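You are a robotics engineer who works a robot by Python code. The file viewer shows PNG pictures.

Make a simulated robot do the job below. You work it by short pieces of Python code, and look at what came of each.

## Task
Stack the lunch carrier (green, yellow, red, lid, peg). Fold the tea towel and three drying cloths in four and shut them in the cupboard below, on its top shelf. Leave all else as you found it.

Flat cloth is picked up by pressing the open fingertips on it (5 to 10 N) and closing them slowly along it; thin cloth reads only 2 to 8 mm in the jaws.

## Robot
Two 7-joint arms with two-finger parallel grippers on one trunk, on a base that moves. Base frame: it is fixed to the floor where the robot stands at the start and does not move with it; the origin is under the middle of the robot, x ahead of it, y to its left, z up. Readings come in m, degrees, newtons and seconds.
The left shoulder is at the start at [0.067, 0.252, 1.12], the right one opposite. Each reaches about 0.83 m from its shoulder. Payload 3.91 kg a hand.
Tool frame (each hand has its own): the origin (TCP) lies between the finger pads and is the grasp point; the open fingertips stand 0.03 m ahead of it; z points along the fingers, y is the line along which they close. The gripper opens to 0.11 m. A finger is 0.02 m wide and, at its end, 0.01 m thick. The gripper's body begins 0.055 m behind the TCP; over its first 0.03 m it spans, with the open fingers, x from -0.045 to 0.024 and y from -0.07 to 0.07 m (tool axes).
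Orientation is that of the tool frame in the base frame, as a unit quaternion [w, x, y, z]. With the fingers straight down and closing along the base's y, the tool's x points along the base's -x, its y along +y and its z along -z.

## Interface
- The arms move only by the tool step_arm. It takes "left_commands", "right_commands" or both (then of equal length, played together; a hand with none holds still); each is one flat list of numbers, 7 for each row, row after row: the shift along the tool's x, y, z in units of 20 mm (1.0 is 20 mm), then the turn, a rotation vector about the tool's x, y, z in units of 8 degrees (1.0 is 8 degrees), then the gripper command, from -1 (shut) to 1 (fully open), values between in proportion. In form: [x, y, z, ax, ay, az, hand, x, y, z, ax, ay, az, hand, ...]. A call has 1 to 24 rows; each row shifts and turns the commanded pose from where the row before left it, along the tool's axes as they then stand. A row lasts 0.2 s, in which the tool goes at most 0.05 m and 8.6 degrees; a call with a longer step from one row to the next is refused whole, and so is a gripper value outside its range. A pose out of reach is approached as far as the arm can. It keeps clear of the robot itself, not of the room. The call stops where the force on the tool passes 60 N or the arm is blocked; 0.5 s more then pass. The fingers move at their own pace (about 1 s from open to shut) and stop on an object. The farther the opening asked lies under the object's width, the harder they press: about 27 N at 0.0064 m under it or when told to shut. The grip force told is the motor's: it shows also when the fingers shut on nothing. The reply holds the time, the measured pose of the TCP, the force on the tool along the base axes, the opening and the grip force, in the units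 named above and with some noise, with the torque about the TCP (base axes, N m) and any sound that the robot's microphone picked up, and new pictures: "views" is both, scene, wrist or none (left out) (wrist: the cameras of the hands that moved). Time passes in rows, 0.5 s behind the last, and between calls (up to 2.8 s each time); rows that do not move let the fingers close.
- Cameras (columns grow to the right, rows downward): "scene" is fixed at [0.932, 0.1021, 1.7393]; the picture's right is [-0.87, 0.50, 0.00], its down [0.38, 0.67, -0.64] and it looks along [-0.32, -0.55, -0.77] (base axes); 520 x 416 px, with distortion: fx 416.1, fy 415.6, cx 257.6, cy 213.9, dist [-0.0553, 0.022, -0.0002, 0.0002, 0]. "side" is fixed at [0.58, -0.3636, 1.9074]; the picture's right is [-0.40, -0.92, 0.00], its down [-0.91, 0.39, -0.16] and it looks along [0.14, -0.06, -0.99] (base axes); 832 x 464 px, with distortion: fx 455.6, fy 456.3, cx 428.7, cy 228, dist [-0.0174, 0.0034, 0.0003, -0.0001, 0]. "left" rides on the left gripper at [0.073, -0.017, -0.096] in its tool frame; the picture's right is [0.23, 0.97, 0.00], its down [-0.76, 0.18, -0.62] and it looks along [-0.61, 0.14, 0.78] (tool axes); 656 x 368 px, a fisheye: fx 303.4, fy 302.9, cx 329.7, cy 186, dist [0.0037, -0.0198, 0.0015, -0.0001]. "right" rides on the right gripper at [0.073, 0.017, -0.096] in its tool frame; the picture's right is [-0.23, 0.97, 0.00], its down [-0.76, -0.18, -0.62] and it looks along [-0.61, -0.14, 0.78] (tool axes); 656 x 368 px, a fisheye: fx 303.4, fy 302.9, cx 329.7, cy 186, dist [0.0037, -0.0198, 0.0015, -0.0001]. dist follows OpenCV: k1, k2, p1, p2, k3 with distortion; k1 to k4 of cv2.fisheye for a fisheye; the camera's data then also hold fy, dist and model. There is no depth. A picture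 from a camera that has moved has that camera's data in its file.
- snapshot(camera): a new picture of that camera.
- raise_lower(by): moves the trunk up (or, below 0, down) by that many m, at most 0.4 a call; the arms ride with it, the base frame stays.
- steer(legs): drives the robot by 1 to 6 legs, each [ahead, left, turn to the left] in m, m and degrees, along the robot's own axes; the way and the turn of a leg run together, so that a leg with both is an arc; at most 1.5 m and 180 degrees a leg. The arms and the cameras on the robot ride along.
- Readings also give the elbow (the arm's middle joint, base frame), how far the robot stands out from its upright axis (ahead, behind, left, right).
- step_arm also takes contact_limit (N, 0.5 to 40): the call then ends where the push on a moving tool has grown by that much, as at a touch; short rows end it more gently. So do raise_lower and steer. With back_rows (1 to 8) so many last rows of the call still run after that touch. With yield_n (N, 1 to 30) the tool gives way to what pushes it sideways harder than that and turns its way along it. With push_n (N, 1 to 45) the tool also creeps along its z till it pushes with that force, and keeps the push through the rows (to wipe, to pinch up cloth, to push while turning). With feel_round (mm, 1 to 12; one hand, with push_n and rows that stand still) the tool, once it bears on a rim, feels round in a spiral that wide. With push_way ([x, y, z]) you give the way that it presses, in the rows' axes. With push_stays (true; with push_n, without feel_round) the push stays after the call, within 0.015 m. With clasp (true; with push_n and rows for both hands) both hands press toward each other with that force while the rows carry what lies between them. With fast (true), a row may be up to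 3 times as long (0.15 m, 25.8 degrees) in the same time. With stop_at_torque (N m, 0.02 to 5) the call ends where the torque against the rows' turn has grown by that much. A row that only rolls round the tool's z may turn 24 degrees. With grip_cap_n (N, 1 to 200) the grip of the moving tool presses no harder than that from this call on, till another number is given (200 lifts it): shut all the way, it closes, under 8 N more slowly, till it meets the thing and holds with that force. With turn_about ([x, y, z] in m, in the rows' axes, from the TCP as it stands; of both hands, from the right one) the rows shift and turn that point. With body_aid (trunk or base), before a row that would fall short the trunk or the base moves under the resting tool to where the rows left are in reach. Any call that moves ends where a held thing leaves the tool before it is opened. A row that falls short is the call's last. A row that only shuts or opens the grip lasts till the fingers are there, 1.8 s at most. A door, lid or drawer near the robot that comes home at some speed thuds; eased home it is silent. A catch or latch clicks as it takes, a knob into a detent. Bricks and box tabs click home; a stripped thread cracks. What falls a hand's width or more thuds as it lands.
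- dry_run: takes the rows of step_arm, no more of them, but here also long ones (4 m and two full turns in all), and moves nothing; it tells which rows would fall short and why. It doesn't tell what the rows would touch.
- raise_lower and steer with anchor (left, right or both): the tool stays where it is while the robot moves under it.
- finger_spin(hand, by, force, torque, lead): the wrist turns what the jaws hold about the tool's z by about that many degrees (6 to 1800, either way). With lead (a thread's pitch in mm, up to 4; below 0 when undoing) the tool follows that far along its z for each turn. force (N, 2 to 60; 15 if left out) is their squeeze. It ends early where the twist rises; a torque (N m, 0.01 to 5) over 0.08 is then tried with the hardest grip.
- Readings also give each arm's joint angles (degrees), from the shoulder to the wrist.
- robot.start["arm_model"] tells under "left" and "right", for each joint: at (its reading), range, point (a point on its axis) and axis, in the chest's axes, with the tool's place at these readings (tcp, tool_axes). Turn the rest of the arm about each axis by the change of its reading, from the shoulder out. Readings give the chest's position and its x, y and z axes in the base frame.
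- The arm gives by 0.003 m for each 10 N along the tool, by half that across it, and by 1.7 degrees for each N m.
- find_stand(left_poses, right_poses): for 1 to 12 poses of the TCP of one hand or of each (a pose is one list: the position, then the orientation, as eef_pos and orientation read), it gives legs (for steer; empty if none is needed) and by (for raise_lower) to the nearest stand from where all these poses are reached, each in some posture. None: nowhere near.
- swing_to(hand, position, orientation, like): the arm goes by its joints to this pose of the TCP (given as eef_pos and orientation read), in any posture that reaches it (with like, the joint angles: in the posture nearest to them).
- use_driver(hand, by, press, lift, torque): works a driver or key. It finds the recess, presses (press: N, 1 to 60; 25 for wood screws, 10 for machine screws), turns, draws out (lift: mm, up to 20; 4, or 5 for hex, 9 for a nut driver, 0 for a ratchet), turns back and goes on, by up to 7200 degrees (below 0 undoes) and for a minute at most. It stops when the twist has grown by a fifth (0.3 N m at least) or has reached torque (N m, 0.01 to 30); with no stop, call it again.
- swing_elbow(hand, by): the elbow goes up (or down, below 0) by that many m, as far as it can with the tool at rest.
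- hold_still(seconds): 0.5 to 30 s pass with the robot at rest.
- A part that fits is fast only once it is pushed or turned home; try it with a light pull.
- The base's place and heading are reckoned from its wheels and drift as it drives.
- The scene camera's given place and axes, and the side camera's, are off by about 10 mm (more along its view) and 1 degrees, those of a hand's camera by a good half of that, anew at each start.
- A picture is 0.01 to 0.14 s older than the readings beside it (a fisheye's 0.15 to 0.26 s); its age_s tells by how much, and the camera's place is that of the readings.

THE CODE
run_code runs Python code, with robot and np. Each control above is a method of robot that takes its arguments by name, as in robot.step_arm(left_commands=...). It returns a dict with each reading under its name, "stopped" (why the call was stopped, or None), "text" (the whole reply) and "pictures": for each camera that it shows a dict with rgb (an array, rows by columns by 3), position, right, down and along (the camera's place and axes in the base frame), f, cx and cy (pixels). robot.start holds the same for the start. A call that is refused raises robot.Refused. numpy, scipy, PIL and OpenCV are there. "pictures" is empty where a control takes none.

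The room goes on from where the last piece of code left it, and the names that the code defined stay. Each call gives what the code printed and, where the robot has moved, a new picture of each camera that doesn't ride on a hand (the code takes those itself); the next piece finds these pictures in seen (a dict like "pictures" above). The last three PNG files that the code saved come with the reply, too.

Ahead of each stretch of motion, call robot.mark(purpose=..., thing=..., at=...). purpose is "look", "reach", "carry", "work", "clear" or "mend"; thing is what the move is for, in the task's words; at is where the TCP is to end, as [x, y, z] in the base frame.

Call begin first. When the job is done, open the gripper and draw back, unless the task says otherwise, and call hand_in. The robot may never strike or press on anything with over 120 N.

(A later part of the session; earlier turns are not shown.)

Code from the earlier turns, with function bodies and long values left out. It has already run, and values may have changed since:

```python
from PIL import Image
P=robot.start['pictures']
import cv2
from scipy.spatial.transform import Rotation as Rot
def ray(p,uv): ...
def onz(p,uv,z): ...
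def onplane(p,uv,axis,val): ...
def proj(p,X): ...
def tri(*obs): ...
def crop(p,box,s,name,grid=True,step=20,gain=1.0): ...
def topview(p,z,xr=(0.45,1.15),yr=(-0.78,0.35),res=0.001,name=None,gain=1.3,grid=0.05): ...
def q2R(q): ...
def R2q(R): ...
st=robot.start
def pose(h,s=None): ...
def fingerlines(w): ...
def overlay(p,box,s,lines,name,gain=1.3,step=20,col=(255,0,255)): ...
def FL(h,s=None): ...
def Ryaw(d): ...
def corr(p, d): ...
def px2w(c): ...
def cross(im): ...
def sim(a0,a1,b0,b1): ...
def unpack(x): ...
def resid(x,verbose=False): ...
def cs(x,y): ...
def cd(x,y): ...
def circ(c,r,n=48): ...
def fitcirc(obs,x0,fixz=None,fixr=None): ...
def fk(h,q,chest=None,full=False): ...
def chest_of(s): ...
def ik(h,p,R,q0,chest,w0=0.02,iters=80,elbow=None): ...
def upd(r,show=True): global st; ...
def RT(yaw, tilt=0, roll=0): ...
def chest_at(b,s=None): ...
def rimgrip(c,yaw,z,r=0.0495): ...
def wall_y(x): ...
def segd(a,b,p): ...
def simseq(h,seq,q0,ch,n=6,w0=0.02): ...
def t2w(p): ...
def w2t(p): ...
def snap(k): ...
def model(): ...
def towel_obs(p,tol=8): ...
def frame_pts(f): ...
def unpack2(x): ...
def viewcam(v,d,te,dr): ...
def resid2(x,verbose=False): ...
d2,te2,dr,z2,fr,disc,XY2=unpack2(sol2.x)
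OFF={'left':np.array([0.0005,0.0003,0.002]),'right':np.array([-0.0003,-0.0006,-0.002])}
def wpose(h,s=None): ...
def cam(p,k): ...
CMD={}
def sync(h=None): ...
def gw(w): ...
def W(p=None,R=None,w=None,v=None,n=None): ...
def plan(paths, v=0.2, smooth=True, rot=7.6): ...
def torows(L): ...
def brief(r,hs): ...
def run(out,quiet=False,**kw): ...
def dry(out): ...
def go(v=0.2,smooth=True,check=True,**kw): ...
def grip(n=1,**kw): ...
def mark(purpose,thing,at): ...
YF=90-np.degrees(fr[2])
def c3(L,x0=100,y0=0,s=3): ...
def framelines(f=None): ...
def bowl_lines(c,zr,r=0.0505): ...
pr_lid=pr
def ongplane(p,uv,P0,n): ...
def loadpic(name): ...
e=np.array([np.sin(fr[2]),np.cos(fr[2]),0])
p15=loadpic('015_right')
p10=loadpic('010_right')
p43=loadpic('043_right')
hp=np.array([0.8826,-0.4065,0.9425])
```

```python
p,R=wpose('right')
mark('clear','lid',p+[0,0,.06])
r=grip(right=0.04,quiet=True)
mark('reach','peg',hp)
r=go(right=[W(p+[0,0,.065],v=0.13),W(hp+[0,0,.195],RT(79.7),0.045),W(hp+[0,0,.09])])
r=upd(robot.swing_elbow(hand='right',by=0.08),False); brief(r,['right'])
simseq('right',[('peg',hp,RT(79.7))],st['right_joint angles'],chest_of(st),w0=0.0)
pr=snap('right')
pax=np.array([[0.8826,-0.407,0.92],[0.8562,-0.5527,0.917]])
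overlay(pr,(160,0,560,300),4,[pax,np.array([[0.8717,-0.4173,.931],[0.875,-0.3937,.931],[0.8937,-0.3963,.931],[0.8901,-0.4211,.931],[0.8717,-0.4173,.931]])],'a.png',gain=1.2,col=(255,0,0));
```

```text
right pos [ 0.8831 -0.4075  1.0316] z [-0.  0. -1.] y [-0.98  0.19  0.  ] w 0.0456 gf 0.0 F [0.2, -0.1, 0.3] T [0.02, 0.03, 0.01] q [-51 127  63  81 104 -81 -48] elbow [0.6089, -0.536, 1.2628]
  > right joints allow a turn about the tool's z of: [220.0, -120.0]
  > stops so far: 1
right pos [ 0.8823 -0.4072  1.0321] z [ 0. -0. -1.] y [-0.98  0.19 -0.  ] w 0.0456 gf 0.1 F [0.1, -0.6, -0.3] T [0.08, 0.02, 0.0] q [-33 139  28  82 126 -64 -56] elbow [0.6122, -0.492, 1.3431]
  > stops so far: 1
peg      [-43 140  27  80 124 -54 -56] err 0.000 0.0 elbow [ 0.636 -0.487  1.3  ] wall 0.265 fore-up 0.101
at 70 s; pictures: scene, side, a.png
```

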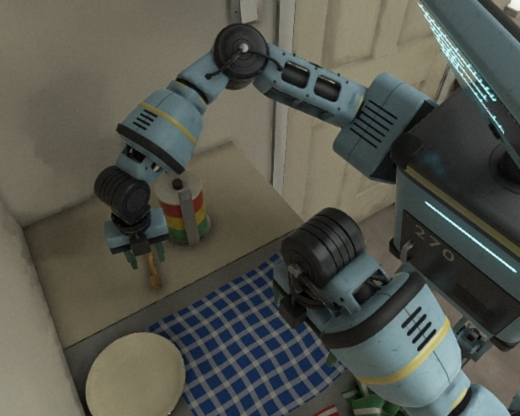

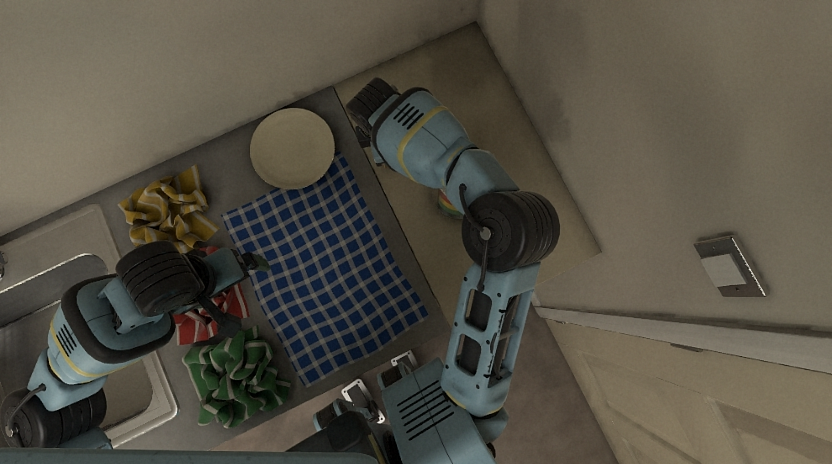

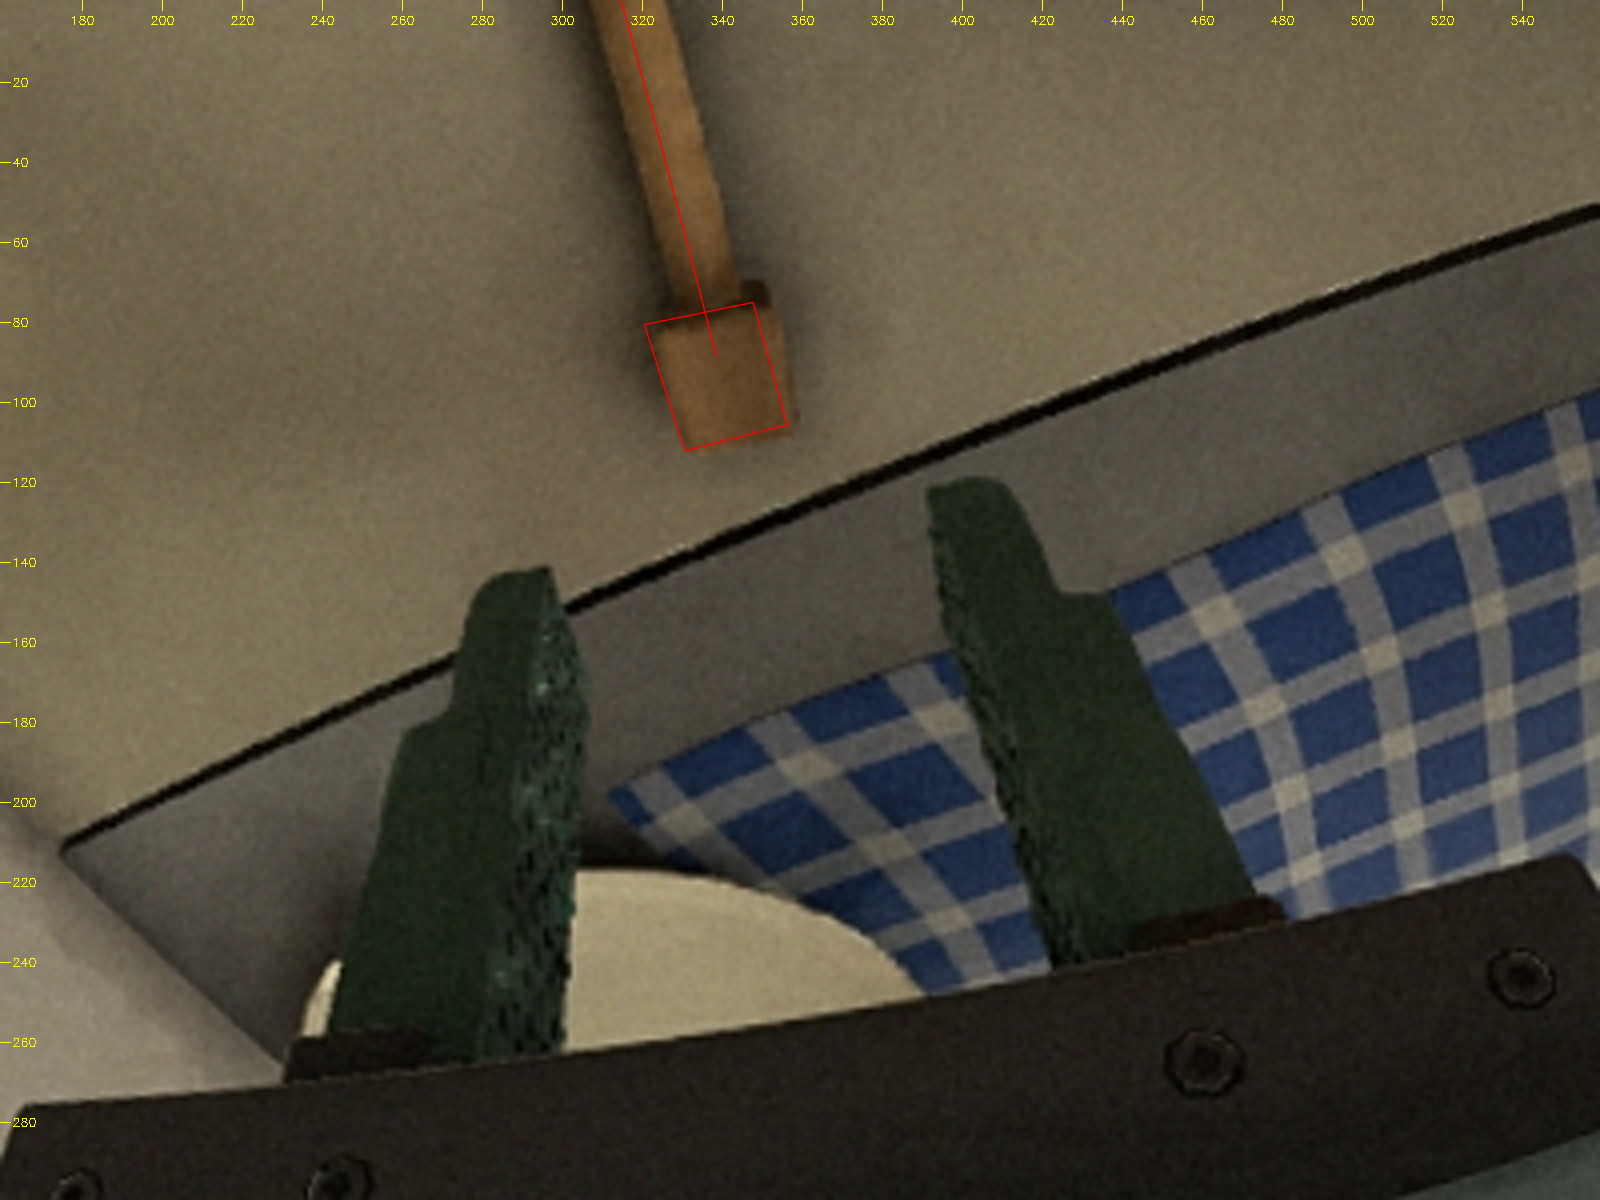

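```python
sync('right')
hp=np.array([0.8815,-0.4055,0.9435])
mark('reach','peg',hp)
r=go(right=[W(hp+[0,0,.02],RT(79.3),0.04,v=0.12),W(hp,v=0.05)])
r=grip(right=0.0,n=2)
pr=snap('right'); crop(pr,(160,0,560,300),4,'a.png',gain=1.3);
```

```text
right pos [ 0.8822 -0.4057  0.9435] z [-0.  0. -1.] y [-0.98  0.19  0.  ] w 0.0389 gf 0.0 F [-0.1, -0.2, -0.2] T [0.03, -0.02, 0.01] q [-45 138  33  80 120 -57 -54] elbow [0.634, -0.4949, 1.2889]
  > right joints allow a turn about the tool's z of: [230.0, -120.0]
  > stops so far: 1
right pos [ 0.8822 -0.4055  0.9436] z [-0.  0. -1.] y [-0.98  0.18  0.  ] w 0.0209 gf 26.2 F [0.0, -0.3, 0.2] T [0.03, 0.0, 0.0] q [-45 138  32  80 120 -57 -54] elbow [0.634, -0.495, 1.29]
  > left_mean force: [-0.23, -0.01, 0.06]
  > right_mean force: [-0.03, -0.34, 0.09]
  > right joints allow a turn about the tool's z of: [230.0, -120.0]
  > stops so far: 1
at 73 s; pictures: scene, side, a.png
```

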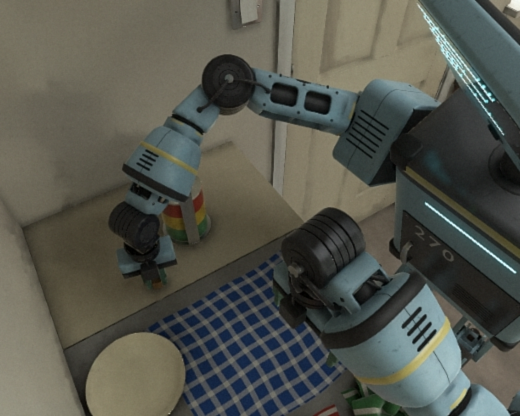

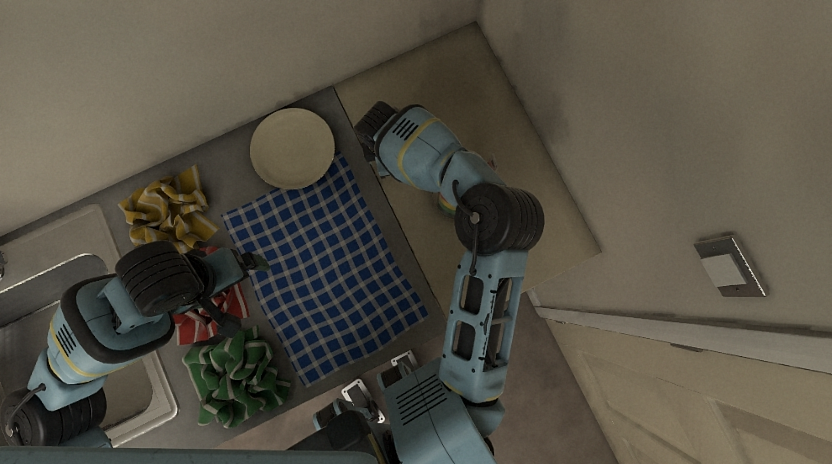

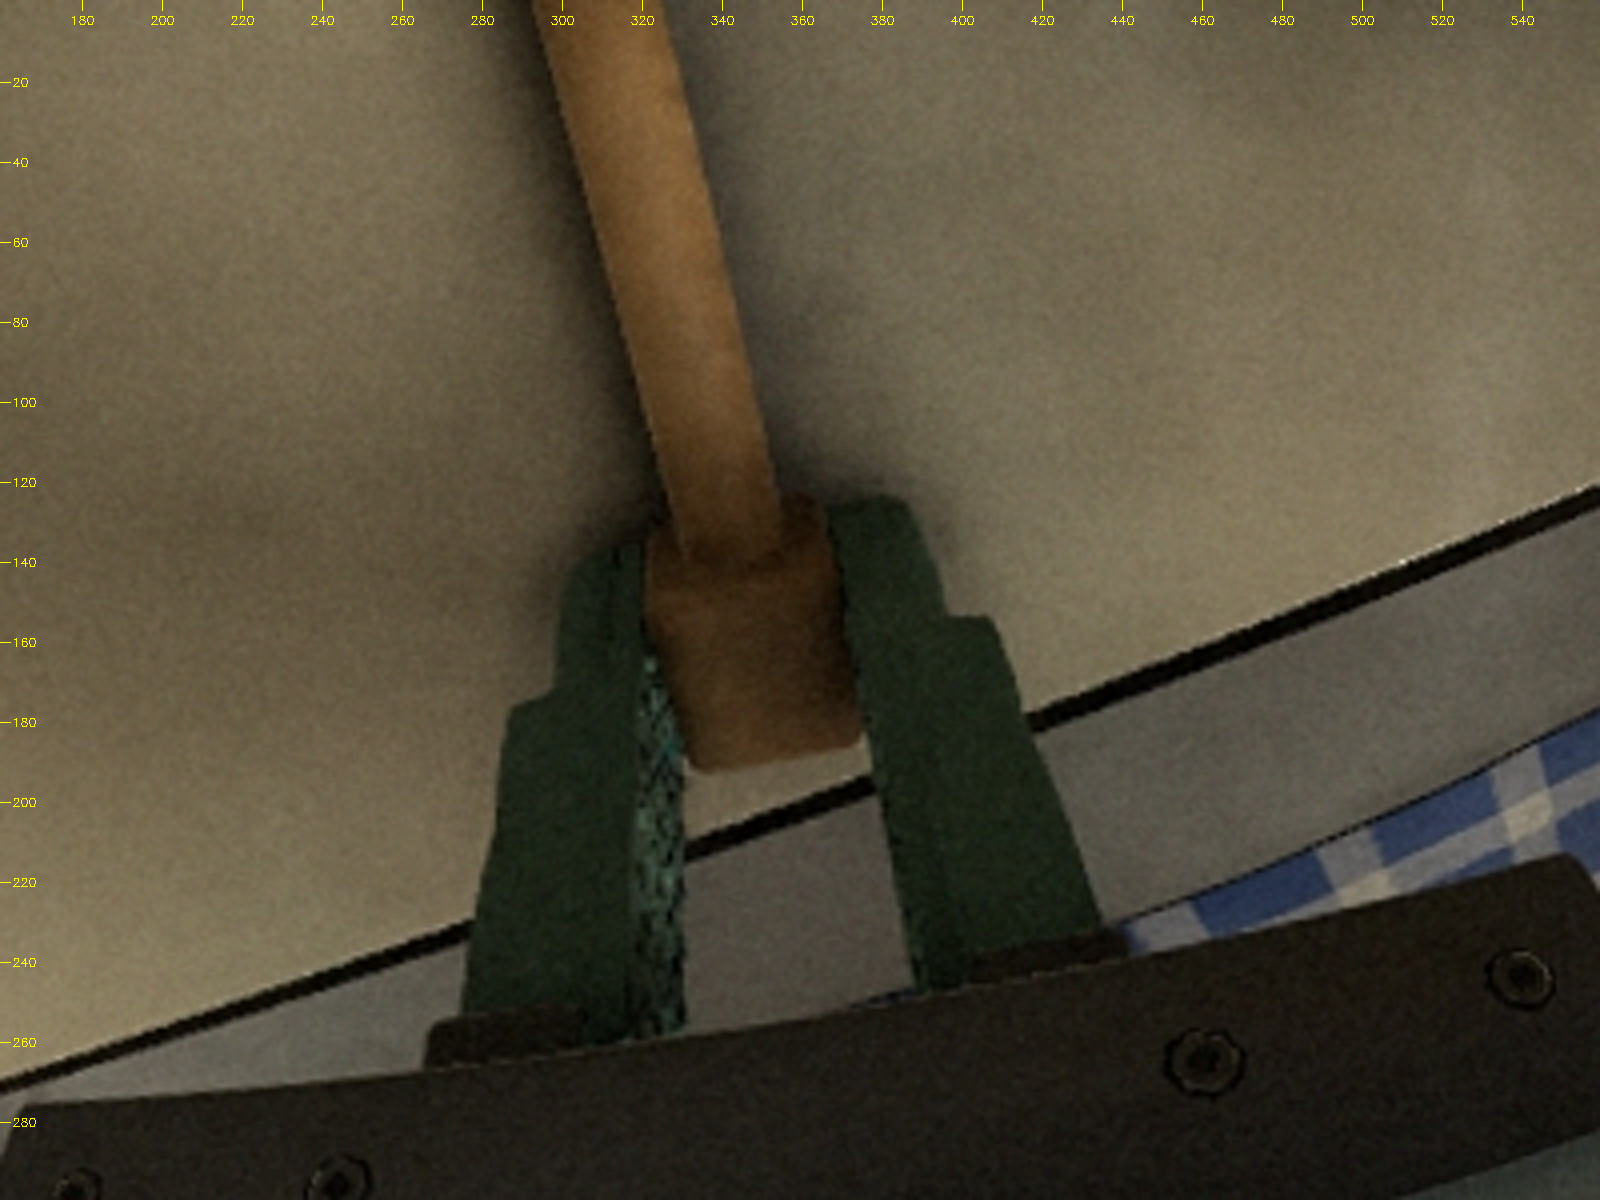

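```python
tipT=np.array([0.150,0.0,0.028]); headT=np.array([0.0,0.0,0.0245])
H1=np.array([0.7608,-0.4658,1.082]); H2=np.array([0.7505,-0.5762,1.082])
ax=(H2-H1)/np.linalg.norm(H2-H1)
def align(a,b):
    v=np.cross(a,b); s=np.linalg.norm(v); return Rot.from_rotvec(v/s*np.arctan2(s,a@b)).as_matrix() if s>1e-9 else np.eye(3)
Rp=RT(YF,0,30); d=(tipT-headT)/np.linalg.norm(tipT-headT); Rp=align(Rp@d,ax)@Rp
def pegp(s): return H1+ax*s-Rp@tipT
print(pegp(-0.02),pegp(0.134))
path=[W(hp+[0,0.004,.04],v=0.13),W([0.865,-0.305,1.08],RT(82,0,12)),W(pegp(-0.028),Rp),W(pegp(-0.014),v=0.07)]
dry(plan({'right':path+[W(pegp(0.134))]}))
mark('carry','peg',pegp(0.134))
r=go(right=path)
S=snap('scene');Dn=snap('side');pr=snap('right')
p,R=wpose('right'); L=[np.array([p+R@headT,p+R@tipT]),H1[None],H2[None]]
overlay(S,(150,150,230,270),9,L,'a.png',gain=1.5,step=10,col=(255,0,0));overlay(Dn,(330,130,510,230),8,L,'b.png',gain=1.6,step=10,col=(255,0,0));
```

```text
[ 0.7645 -0.2948  1.1032] [ 0.7501 -0.4481  1.1032]
16 rows; dry: every row is in reach
right pos [ 0.7647 -0.3005  1.1039] z [ 0.49 -0.07 -0.87] y [-0.86  0.08 -0.5 ] w 0.0209 gf 27.0 F [-0.9, -1.2, -2.2] T [0.13, -0.23, 0.09] q [-14 129  38 133  81 -64  -3] elbow [0.5371, -0.5411, 1.377]
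  > right joints allow a turn about the tool's z of: [170.0, -170.0]
  > stops so far: 1
at 76 s; pictures: scene, side, a.png, b.png
```

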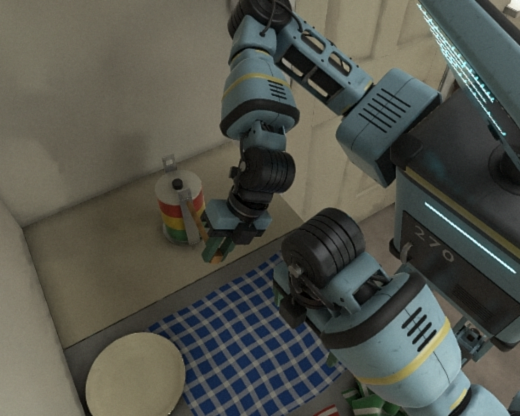

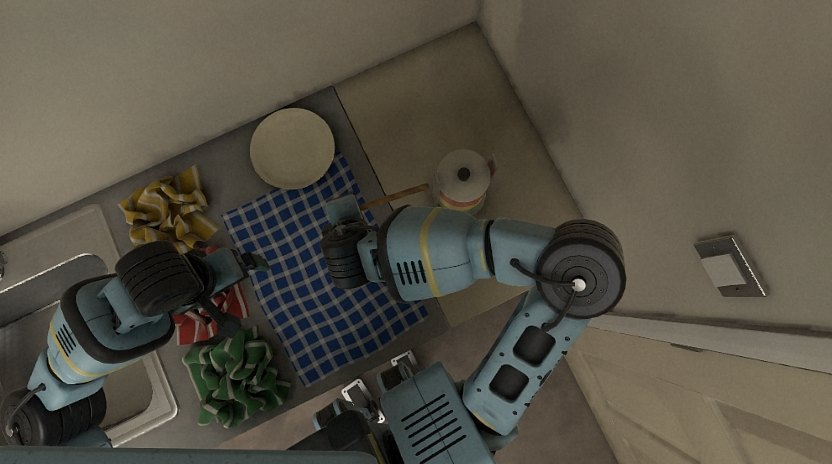

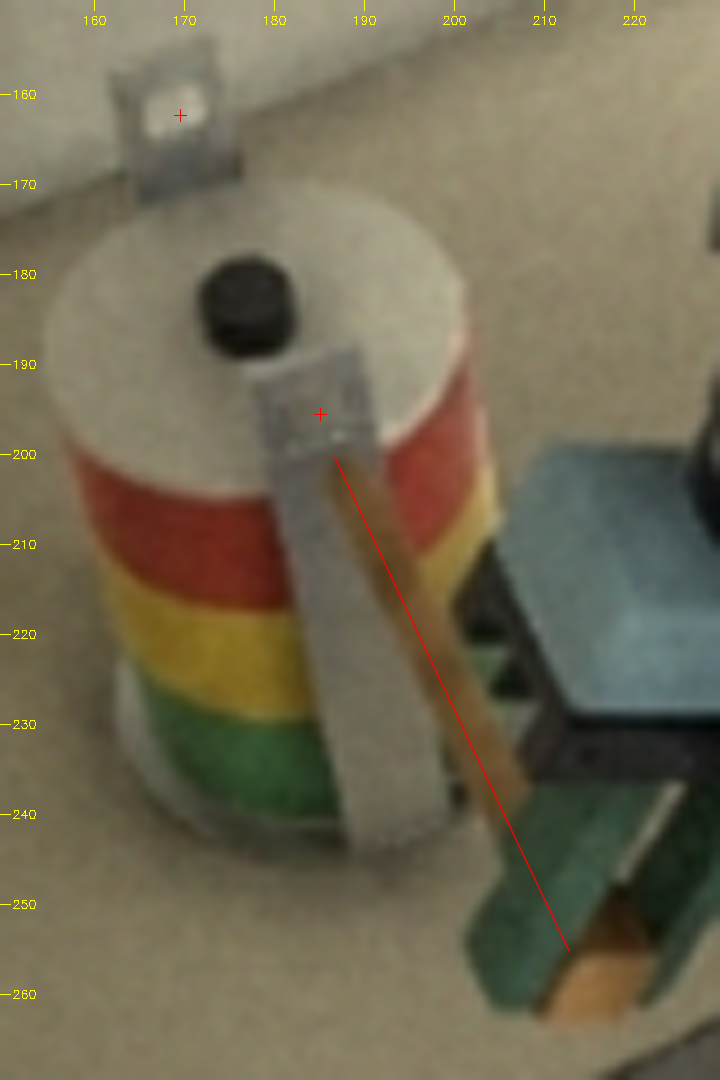

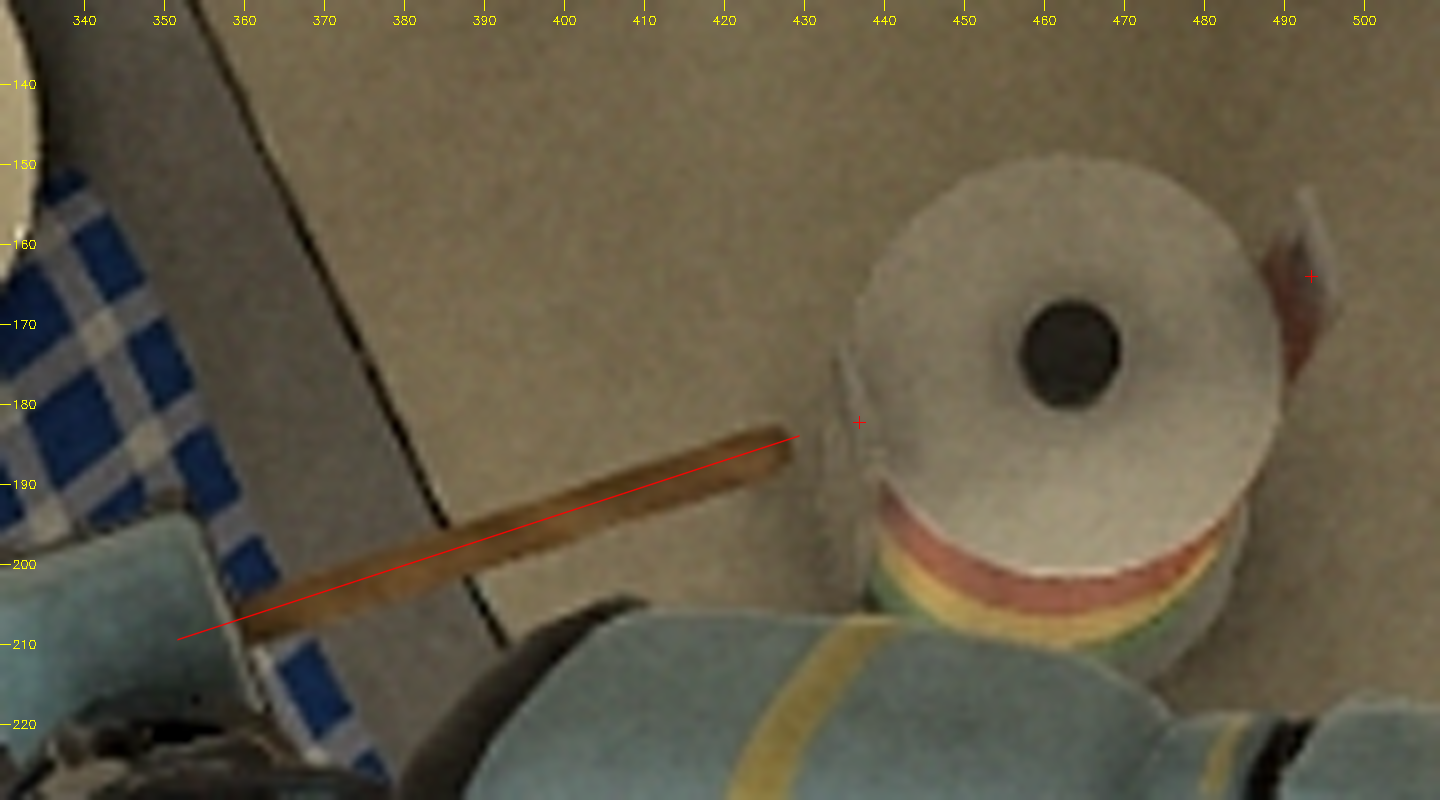

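```python
def snapavg(k,n=6):
    ps=[snap(k) for i in range(n)]; q=dict(ps[-1]); q['rgb']=np.mean([p['rgb'] for p in ps],0).round().astype(np.uint8); return q
S=snapavg('scene');Dn=snapavg('side')
def brown(p): f=p['rgb'].astype(float); return (f[...,0]-f[...,2])/(f.sum(2)+1)
def centre_line(p,a,b,hw=7,ts=np.linspace(0.05,0.95,15)):
    B=brown(p).astype(np.float32); a,b=np.array(a,float),np.array(b,float); d=(b-a)/np.linalg.norm(b-a); n=np.array([-d[1],d[0]]); out=[]
    s=np.linspace(-hw,hw,8*hw+1)
    for t in ts:
        q=(a+(b-a)*t+s[:,None]*n).astype(np.float32); v=cv2.remap(B,q[None,:,0],q[None,:,1],cv2.INTER_LINEAR)[0]
        out.append((t,v))
    return s,out,n
crop(S,(170,182,215,245),18,'a.png',gain=1.7,step=5);crop(Dn,(350,160,450,215),14,'b.png',gain=1.9,step=5);crop(Dn,(420,145,505,200),16,'c.png',gain=2.0,step=5);
```

```text
at 76 s; pictures: a.png, b.png, c.png
```

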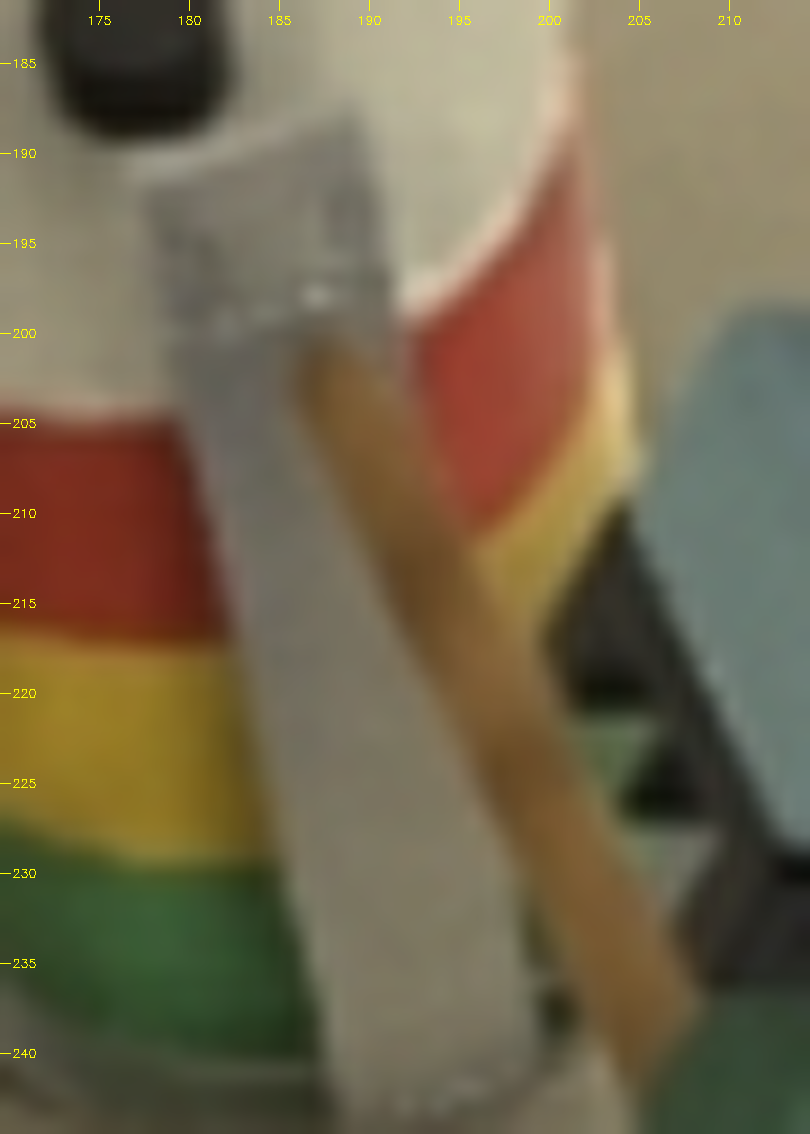

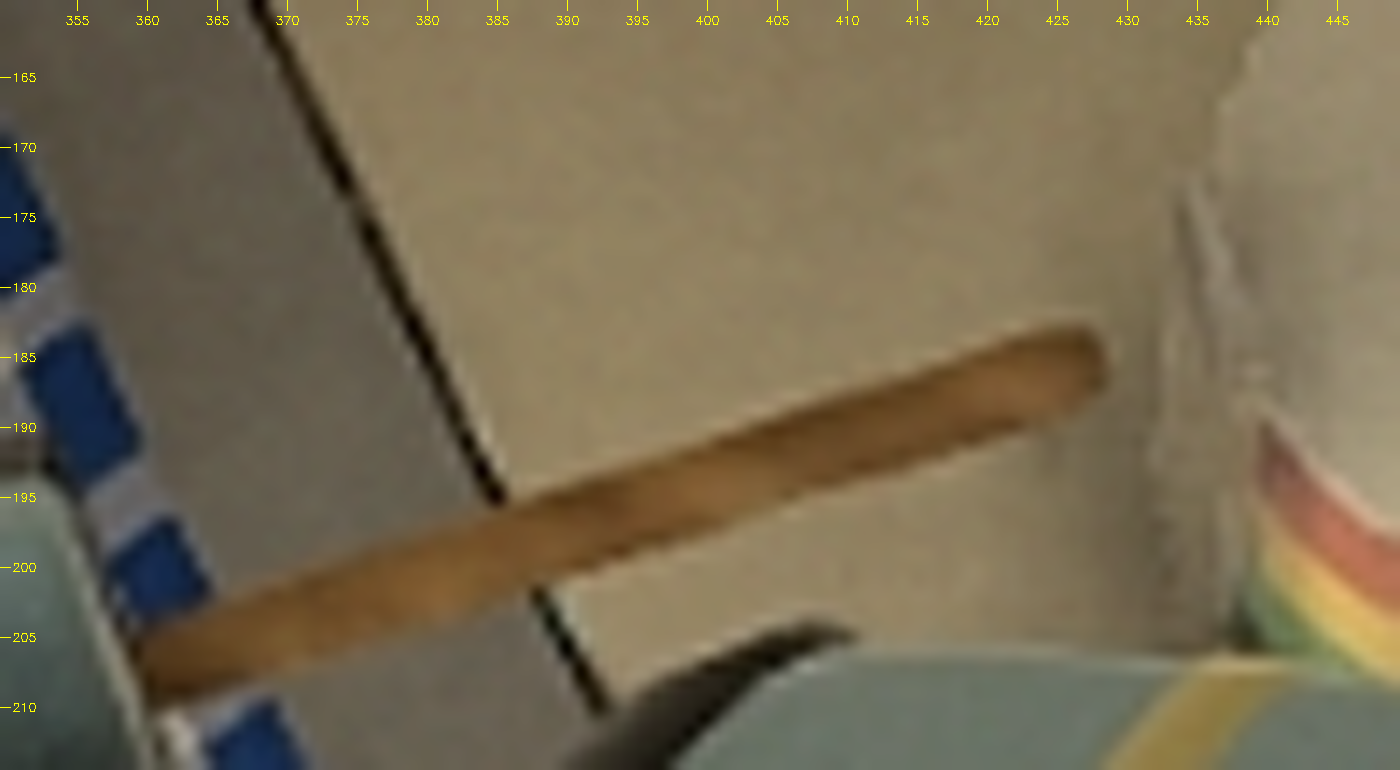

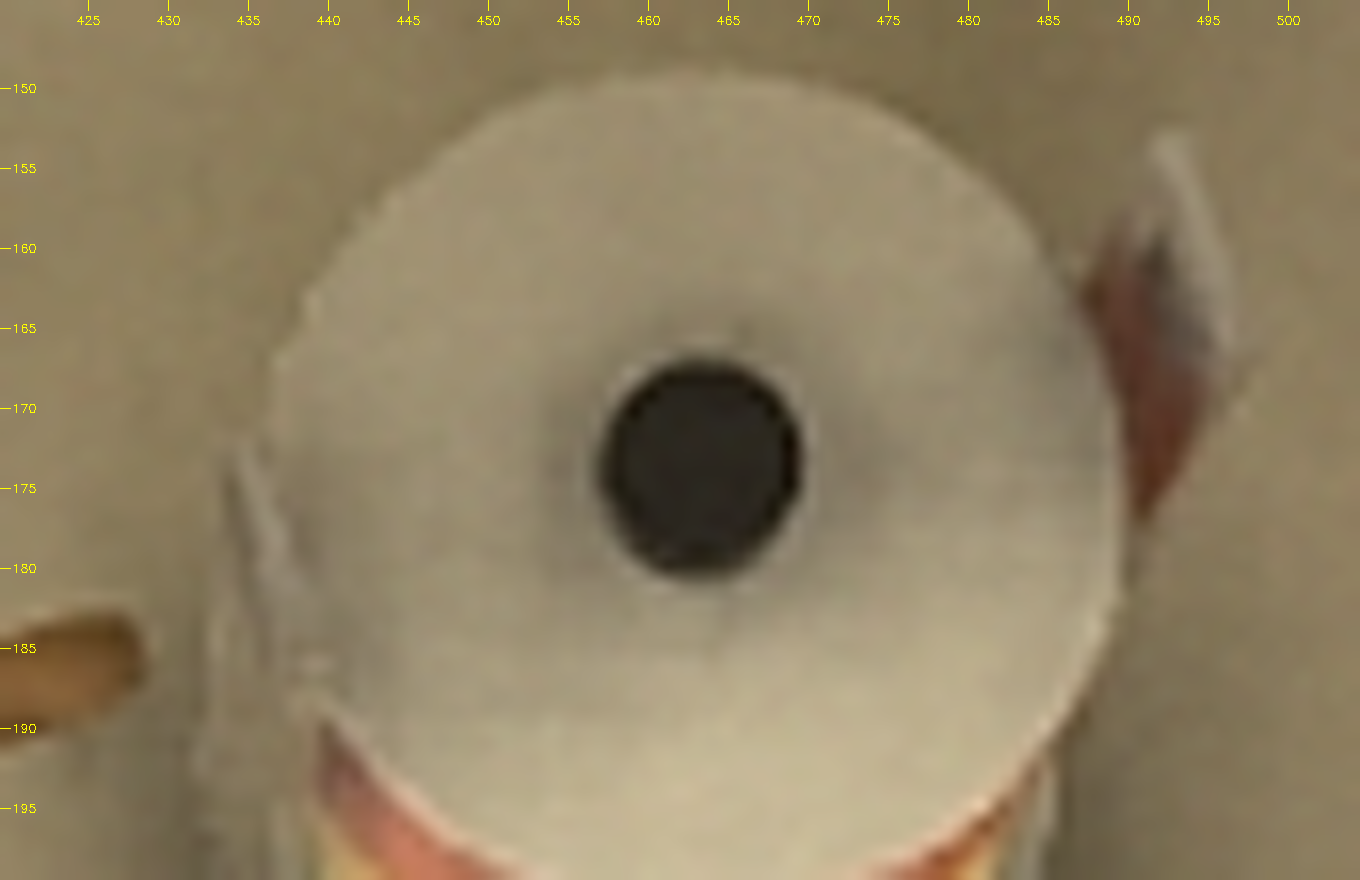

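```python
p,R=wpose('right')
tip,e_=tri((S,(187.2,201.2)),(Dn,(428.3,184.9))); print('tip',tip,e_,'model',p+R@tipT)
# centre lines
cl_s=[(190.6,208),(196.6,220),(201.4,230),(204.8,237)]; cl_d=[(365,206.1),(386.7,198.6),(405,192.5),(422,186.9)]
def plane_of(p,uv):
    d=ray(p,np.array(uv,float)); n=np.linalg.svd(d)[2][-1]; return n,n@p['position']
n1,c1=plane_of(S,cl_s); n2,c2=plane_of(Dn,cl_d)
for y in (-0.30,-0.38,-0.45,-0.466,-0.576):
    A=np.array([[n1[0],n1[2]],[n2[0],n2[2]]]); print(y,np.linalg.solve(A,[c1-n1[1]*y,c2-n2[1]*y]), 'hole line x',H1[0]+(y-H1[1])*ax[0]/ax[1])
print('head end',tri((S,(215.6,258.8)),(Dn,(347,212)))[0], p+R@(headT-[.012,0,0]))
S0=cam(P['scene'],'scene')
for nm,uv,P0 in (('near',(184.9,195.7),frame_pts(fr)[2:].mean(0)),('far',(168.9,161.6),frame_pts(fr)[:2].mean(0))):
    print(nm,ongplane(S,uv,P0,e))
print('knob top',tri((S,(177.1,182.3)),(Dn,(463.3,173.0))))
```

```text
tip [ 0.763  -0.4493  1.0817] [0.0002, 0.0002] model [ 0.7635 -0.4517  1.0827]
-0.3 [0.7752 1.0822] hole line x 0.77626865942029
-0.38 [0.7687 1.0822] hole line x 0.7688048913043479
-0.45 [0.763  1.0822] hole line x 0.7622740942028986
-0.466 [0.7617 1.0822] hole line x 0.7607813405797101
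-0.576 [0.7528 1.0821] hole line x 0.7505186594202898
head end [ 0.7758 -0.2925  1.0823] [ 0.778  -0.2903  1.0824]
near [ 0.7613 -0.4655  1.0822]
far [ 0.7515 -0.5762  1.0846]
knob top (array([ 0.7586, -0.519 ,  1.0732]), [0.0008, 0.0008])
at 76 s; pictures: none, as the robot has not moved
```

```python
c0=t2w(CMD['right'][0])+OFF['right']
ins=lambda s:c0+ax*s+np.array([-0.0004,0,0.0004])
mark('work','peg',ins(0.149))
r=go(right=[W(ins(0.010),v=0.05),W(ins(0.028),v=0.025)],contact_limit=3,smooth=False)
S2=snapavg('scene',3);D2=snapavg('side',3)
a=np.hstack([crop(S,(150,145,215,245),9,None,gain=1.6,step=10),crop(S2,(150,145,215,245),9,None,gain=1.6,step=10)]);Image.fromarray(a).save('a.png')
a=np.vstack([crop(Dn,(390,145,505,205),9,None,gain=1.9,step=10),crop(D2,(390,145,505,205),9,None,gain=1.9,step=10)]);Image.fromarray(a).save('b.png')
```

```text
right pos [ 0.7611 -0.3286  1.1041] z [ 0.5  -0.07 -0.87] y [-0.86  0.07 -0.5 ] w 0.0209 gf 26.4 F [-0.6, -1.1, -2.3] T [0.13, -0.27, 0.16] q [-10 123  34 134  80 -65  -8] elbow [0.517, -0.5662, 1.361]
  > right joints allow a turn about the tool's z of: [180.0, -160.0]
  > stops so far: 1
at 77 s; pictures: scene, side, a.png, b.png
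```

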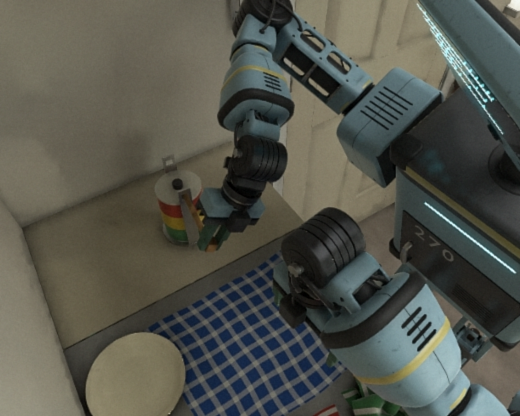

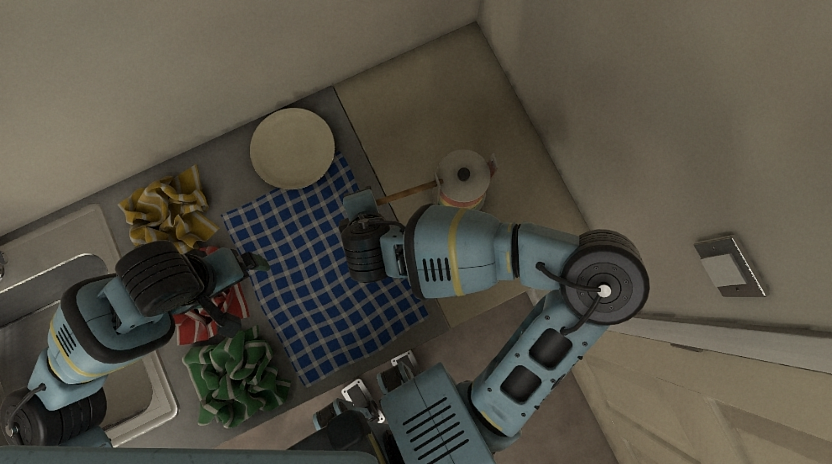

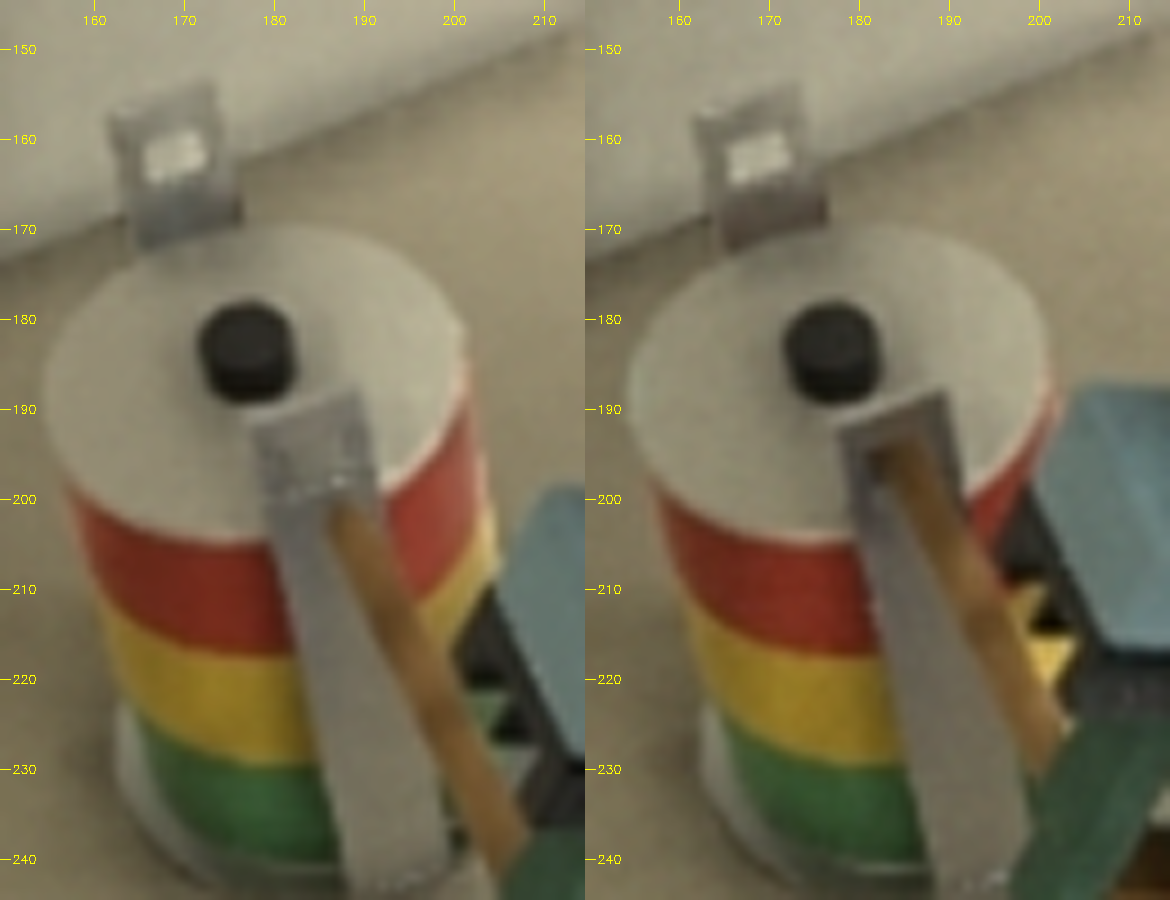

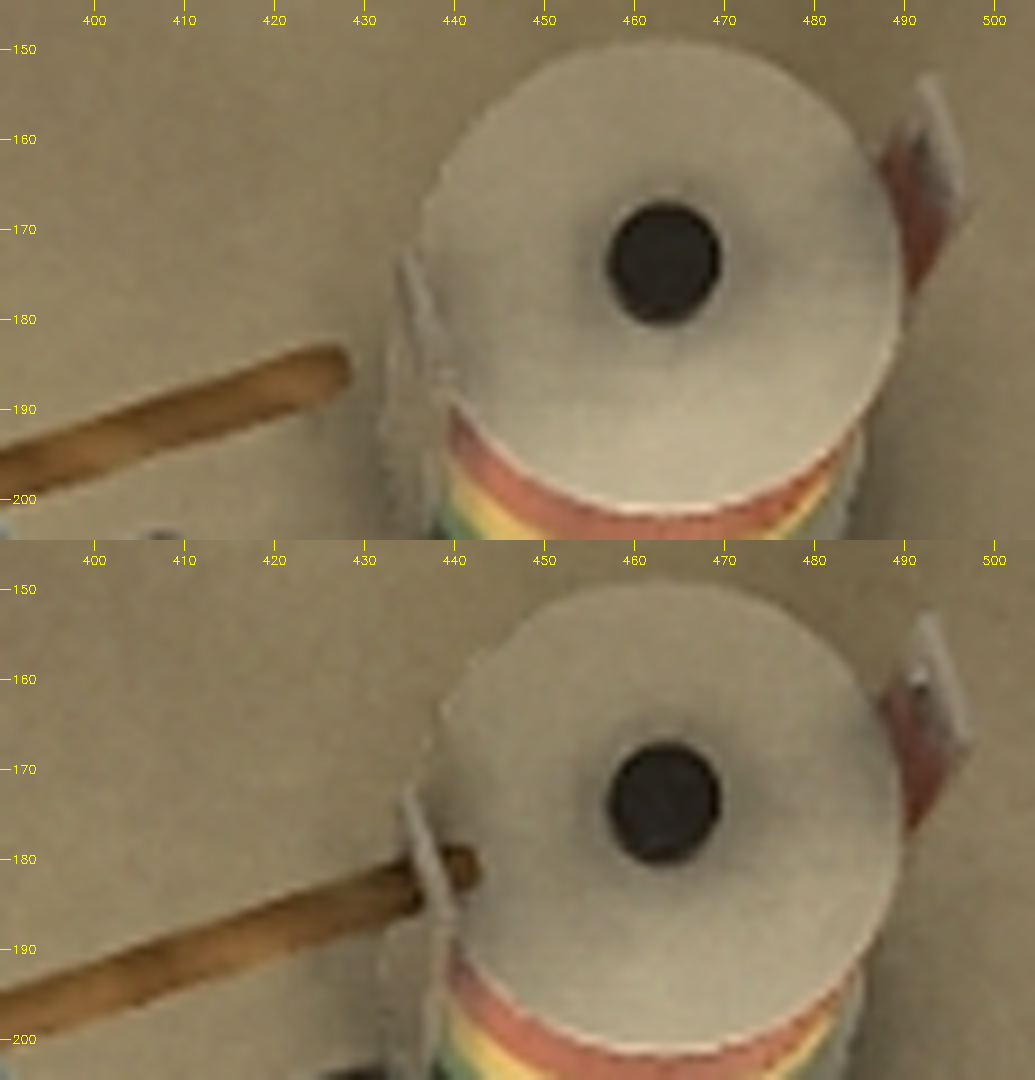

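```python
ins=lambda s:c0+ax*s+np.array([0.0003,0,0.0004])
r=go(right=[W(ins(0.119),v=0.03)],contact_limit=3,smooth=False)
S2=snapavg('scene',3);D2=snapavg('side',3);pr=snap('right')
a=np.hstack([crop(S,(150,145,215,245),9,None,gain=1.6,step=10),crop(S2,(150,145,215,245),9,None,gain=1.6,step=10)]);Image.fromarray(a).save('a.png')
a=np.vstack([crop(Dn,(390,145,505,205),9,None,gain=1.9,step=10),crop(D2,(390,145,505,205),9,None,gain=1.9,step=10)]);Image.fromarray(a).save('b.png')
crop(pr,(160,0,560,300),3,'c.png',gain=1.3);
```

```text
right pos [ 0.7537 -0.4199  1.1036] z [ 0.49 -0.07 -0.87] y [-0.86  0.08 -0.5 ] w 0.0209 gf 26.4 F [-0.7, -1.3, -2.2] T [0.15, -0.2, 0.1] q [  4 101  25 132  77 -76 -28] elbow [0.4519, -0.6291, 1.2641]
  > right joints allow a turn about the tool's z of: [200.0, -140.0]
  > stops so far: 1
at 81 s; pictures: scene, side, a.png, b.png, c.png
```

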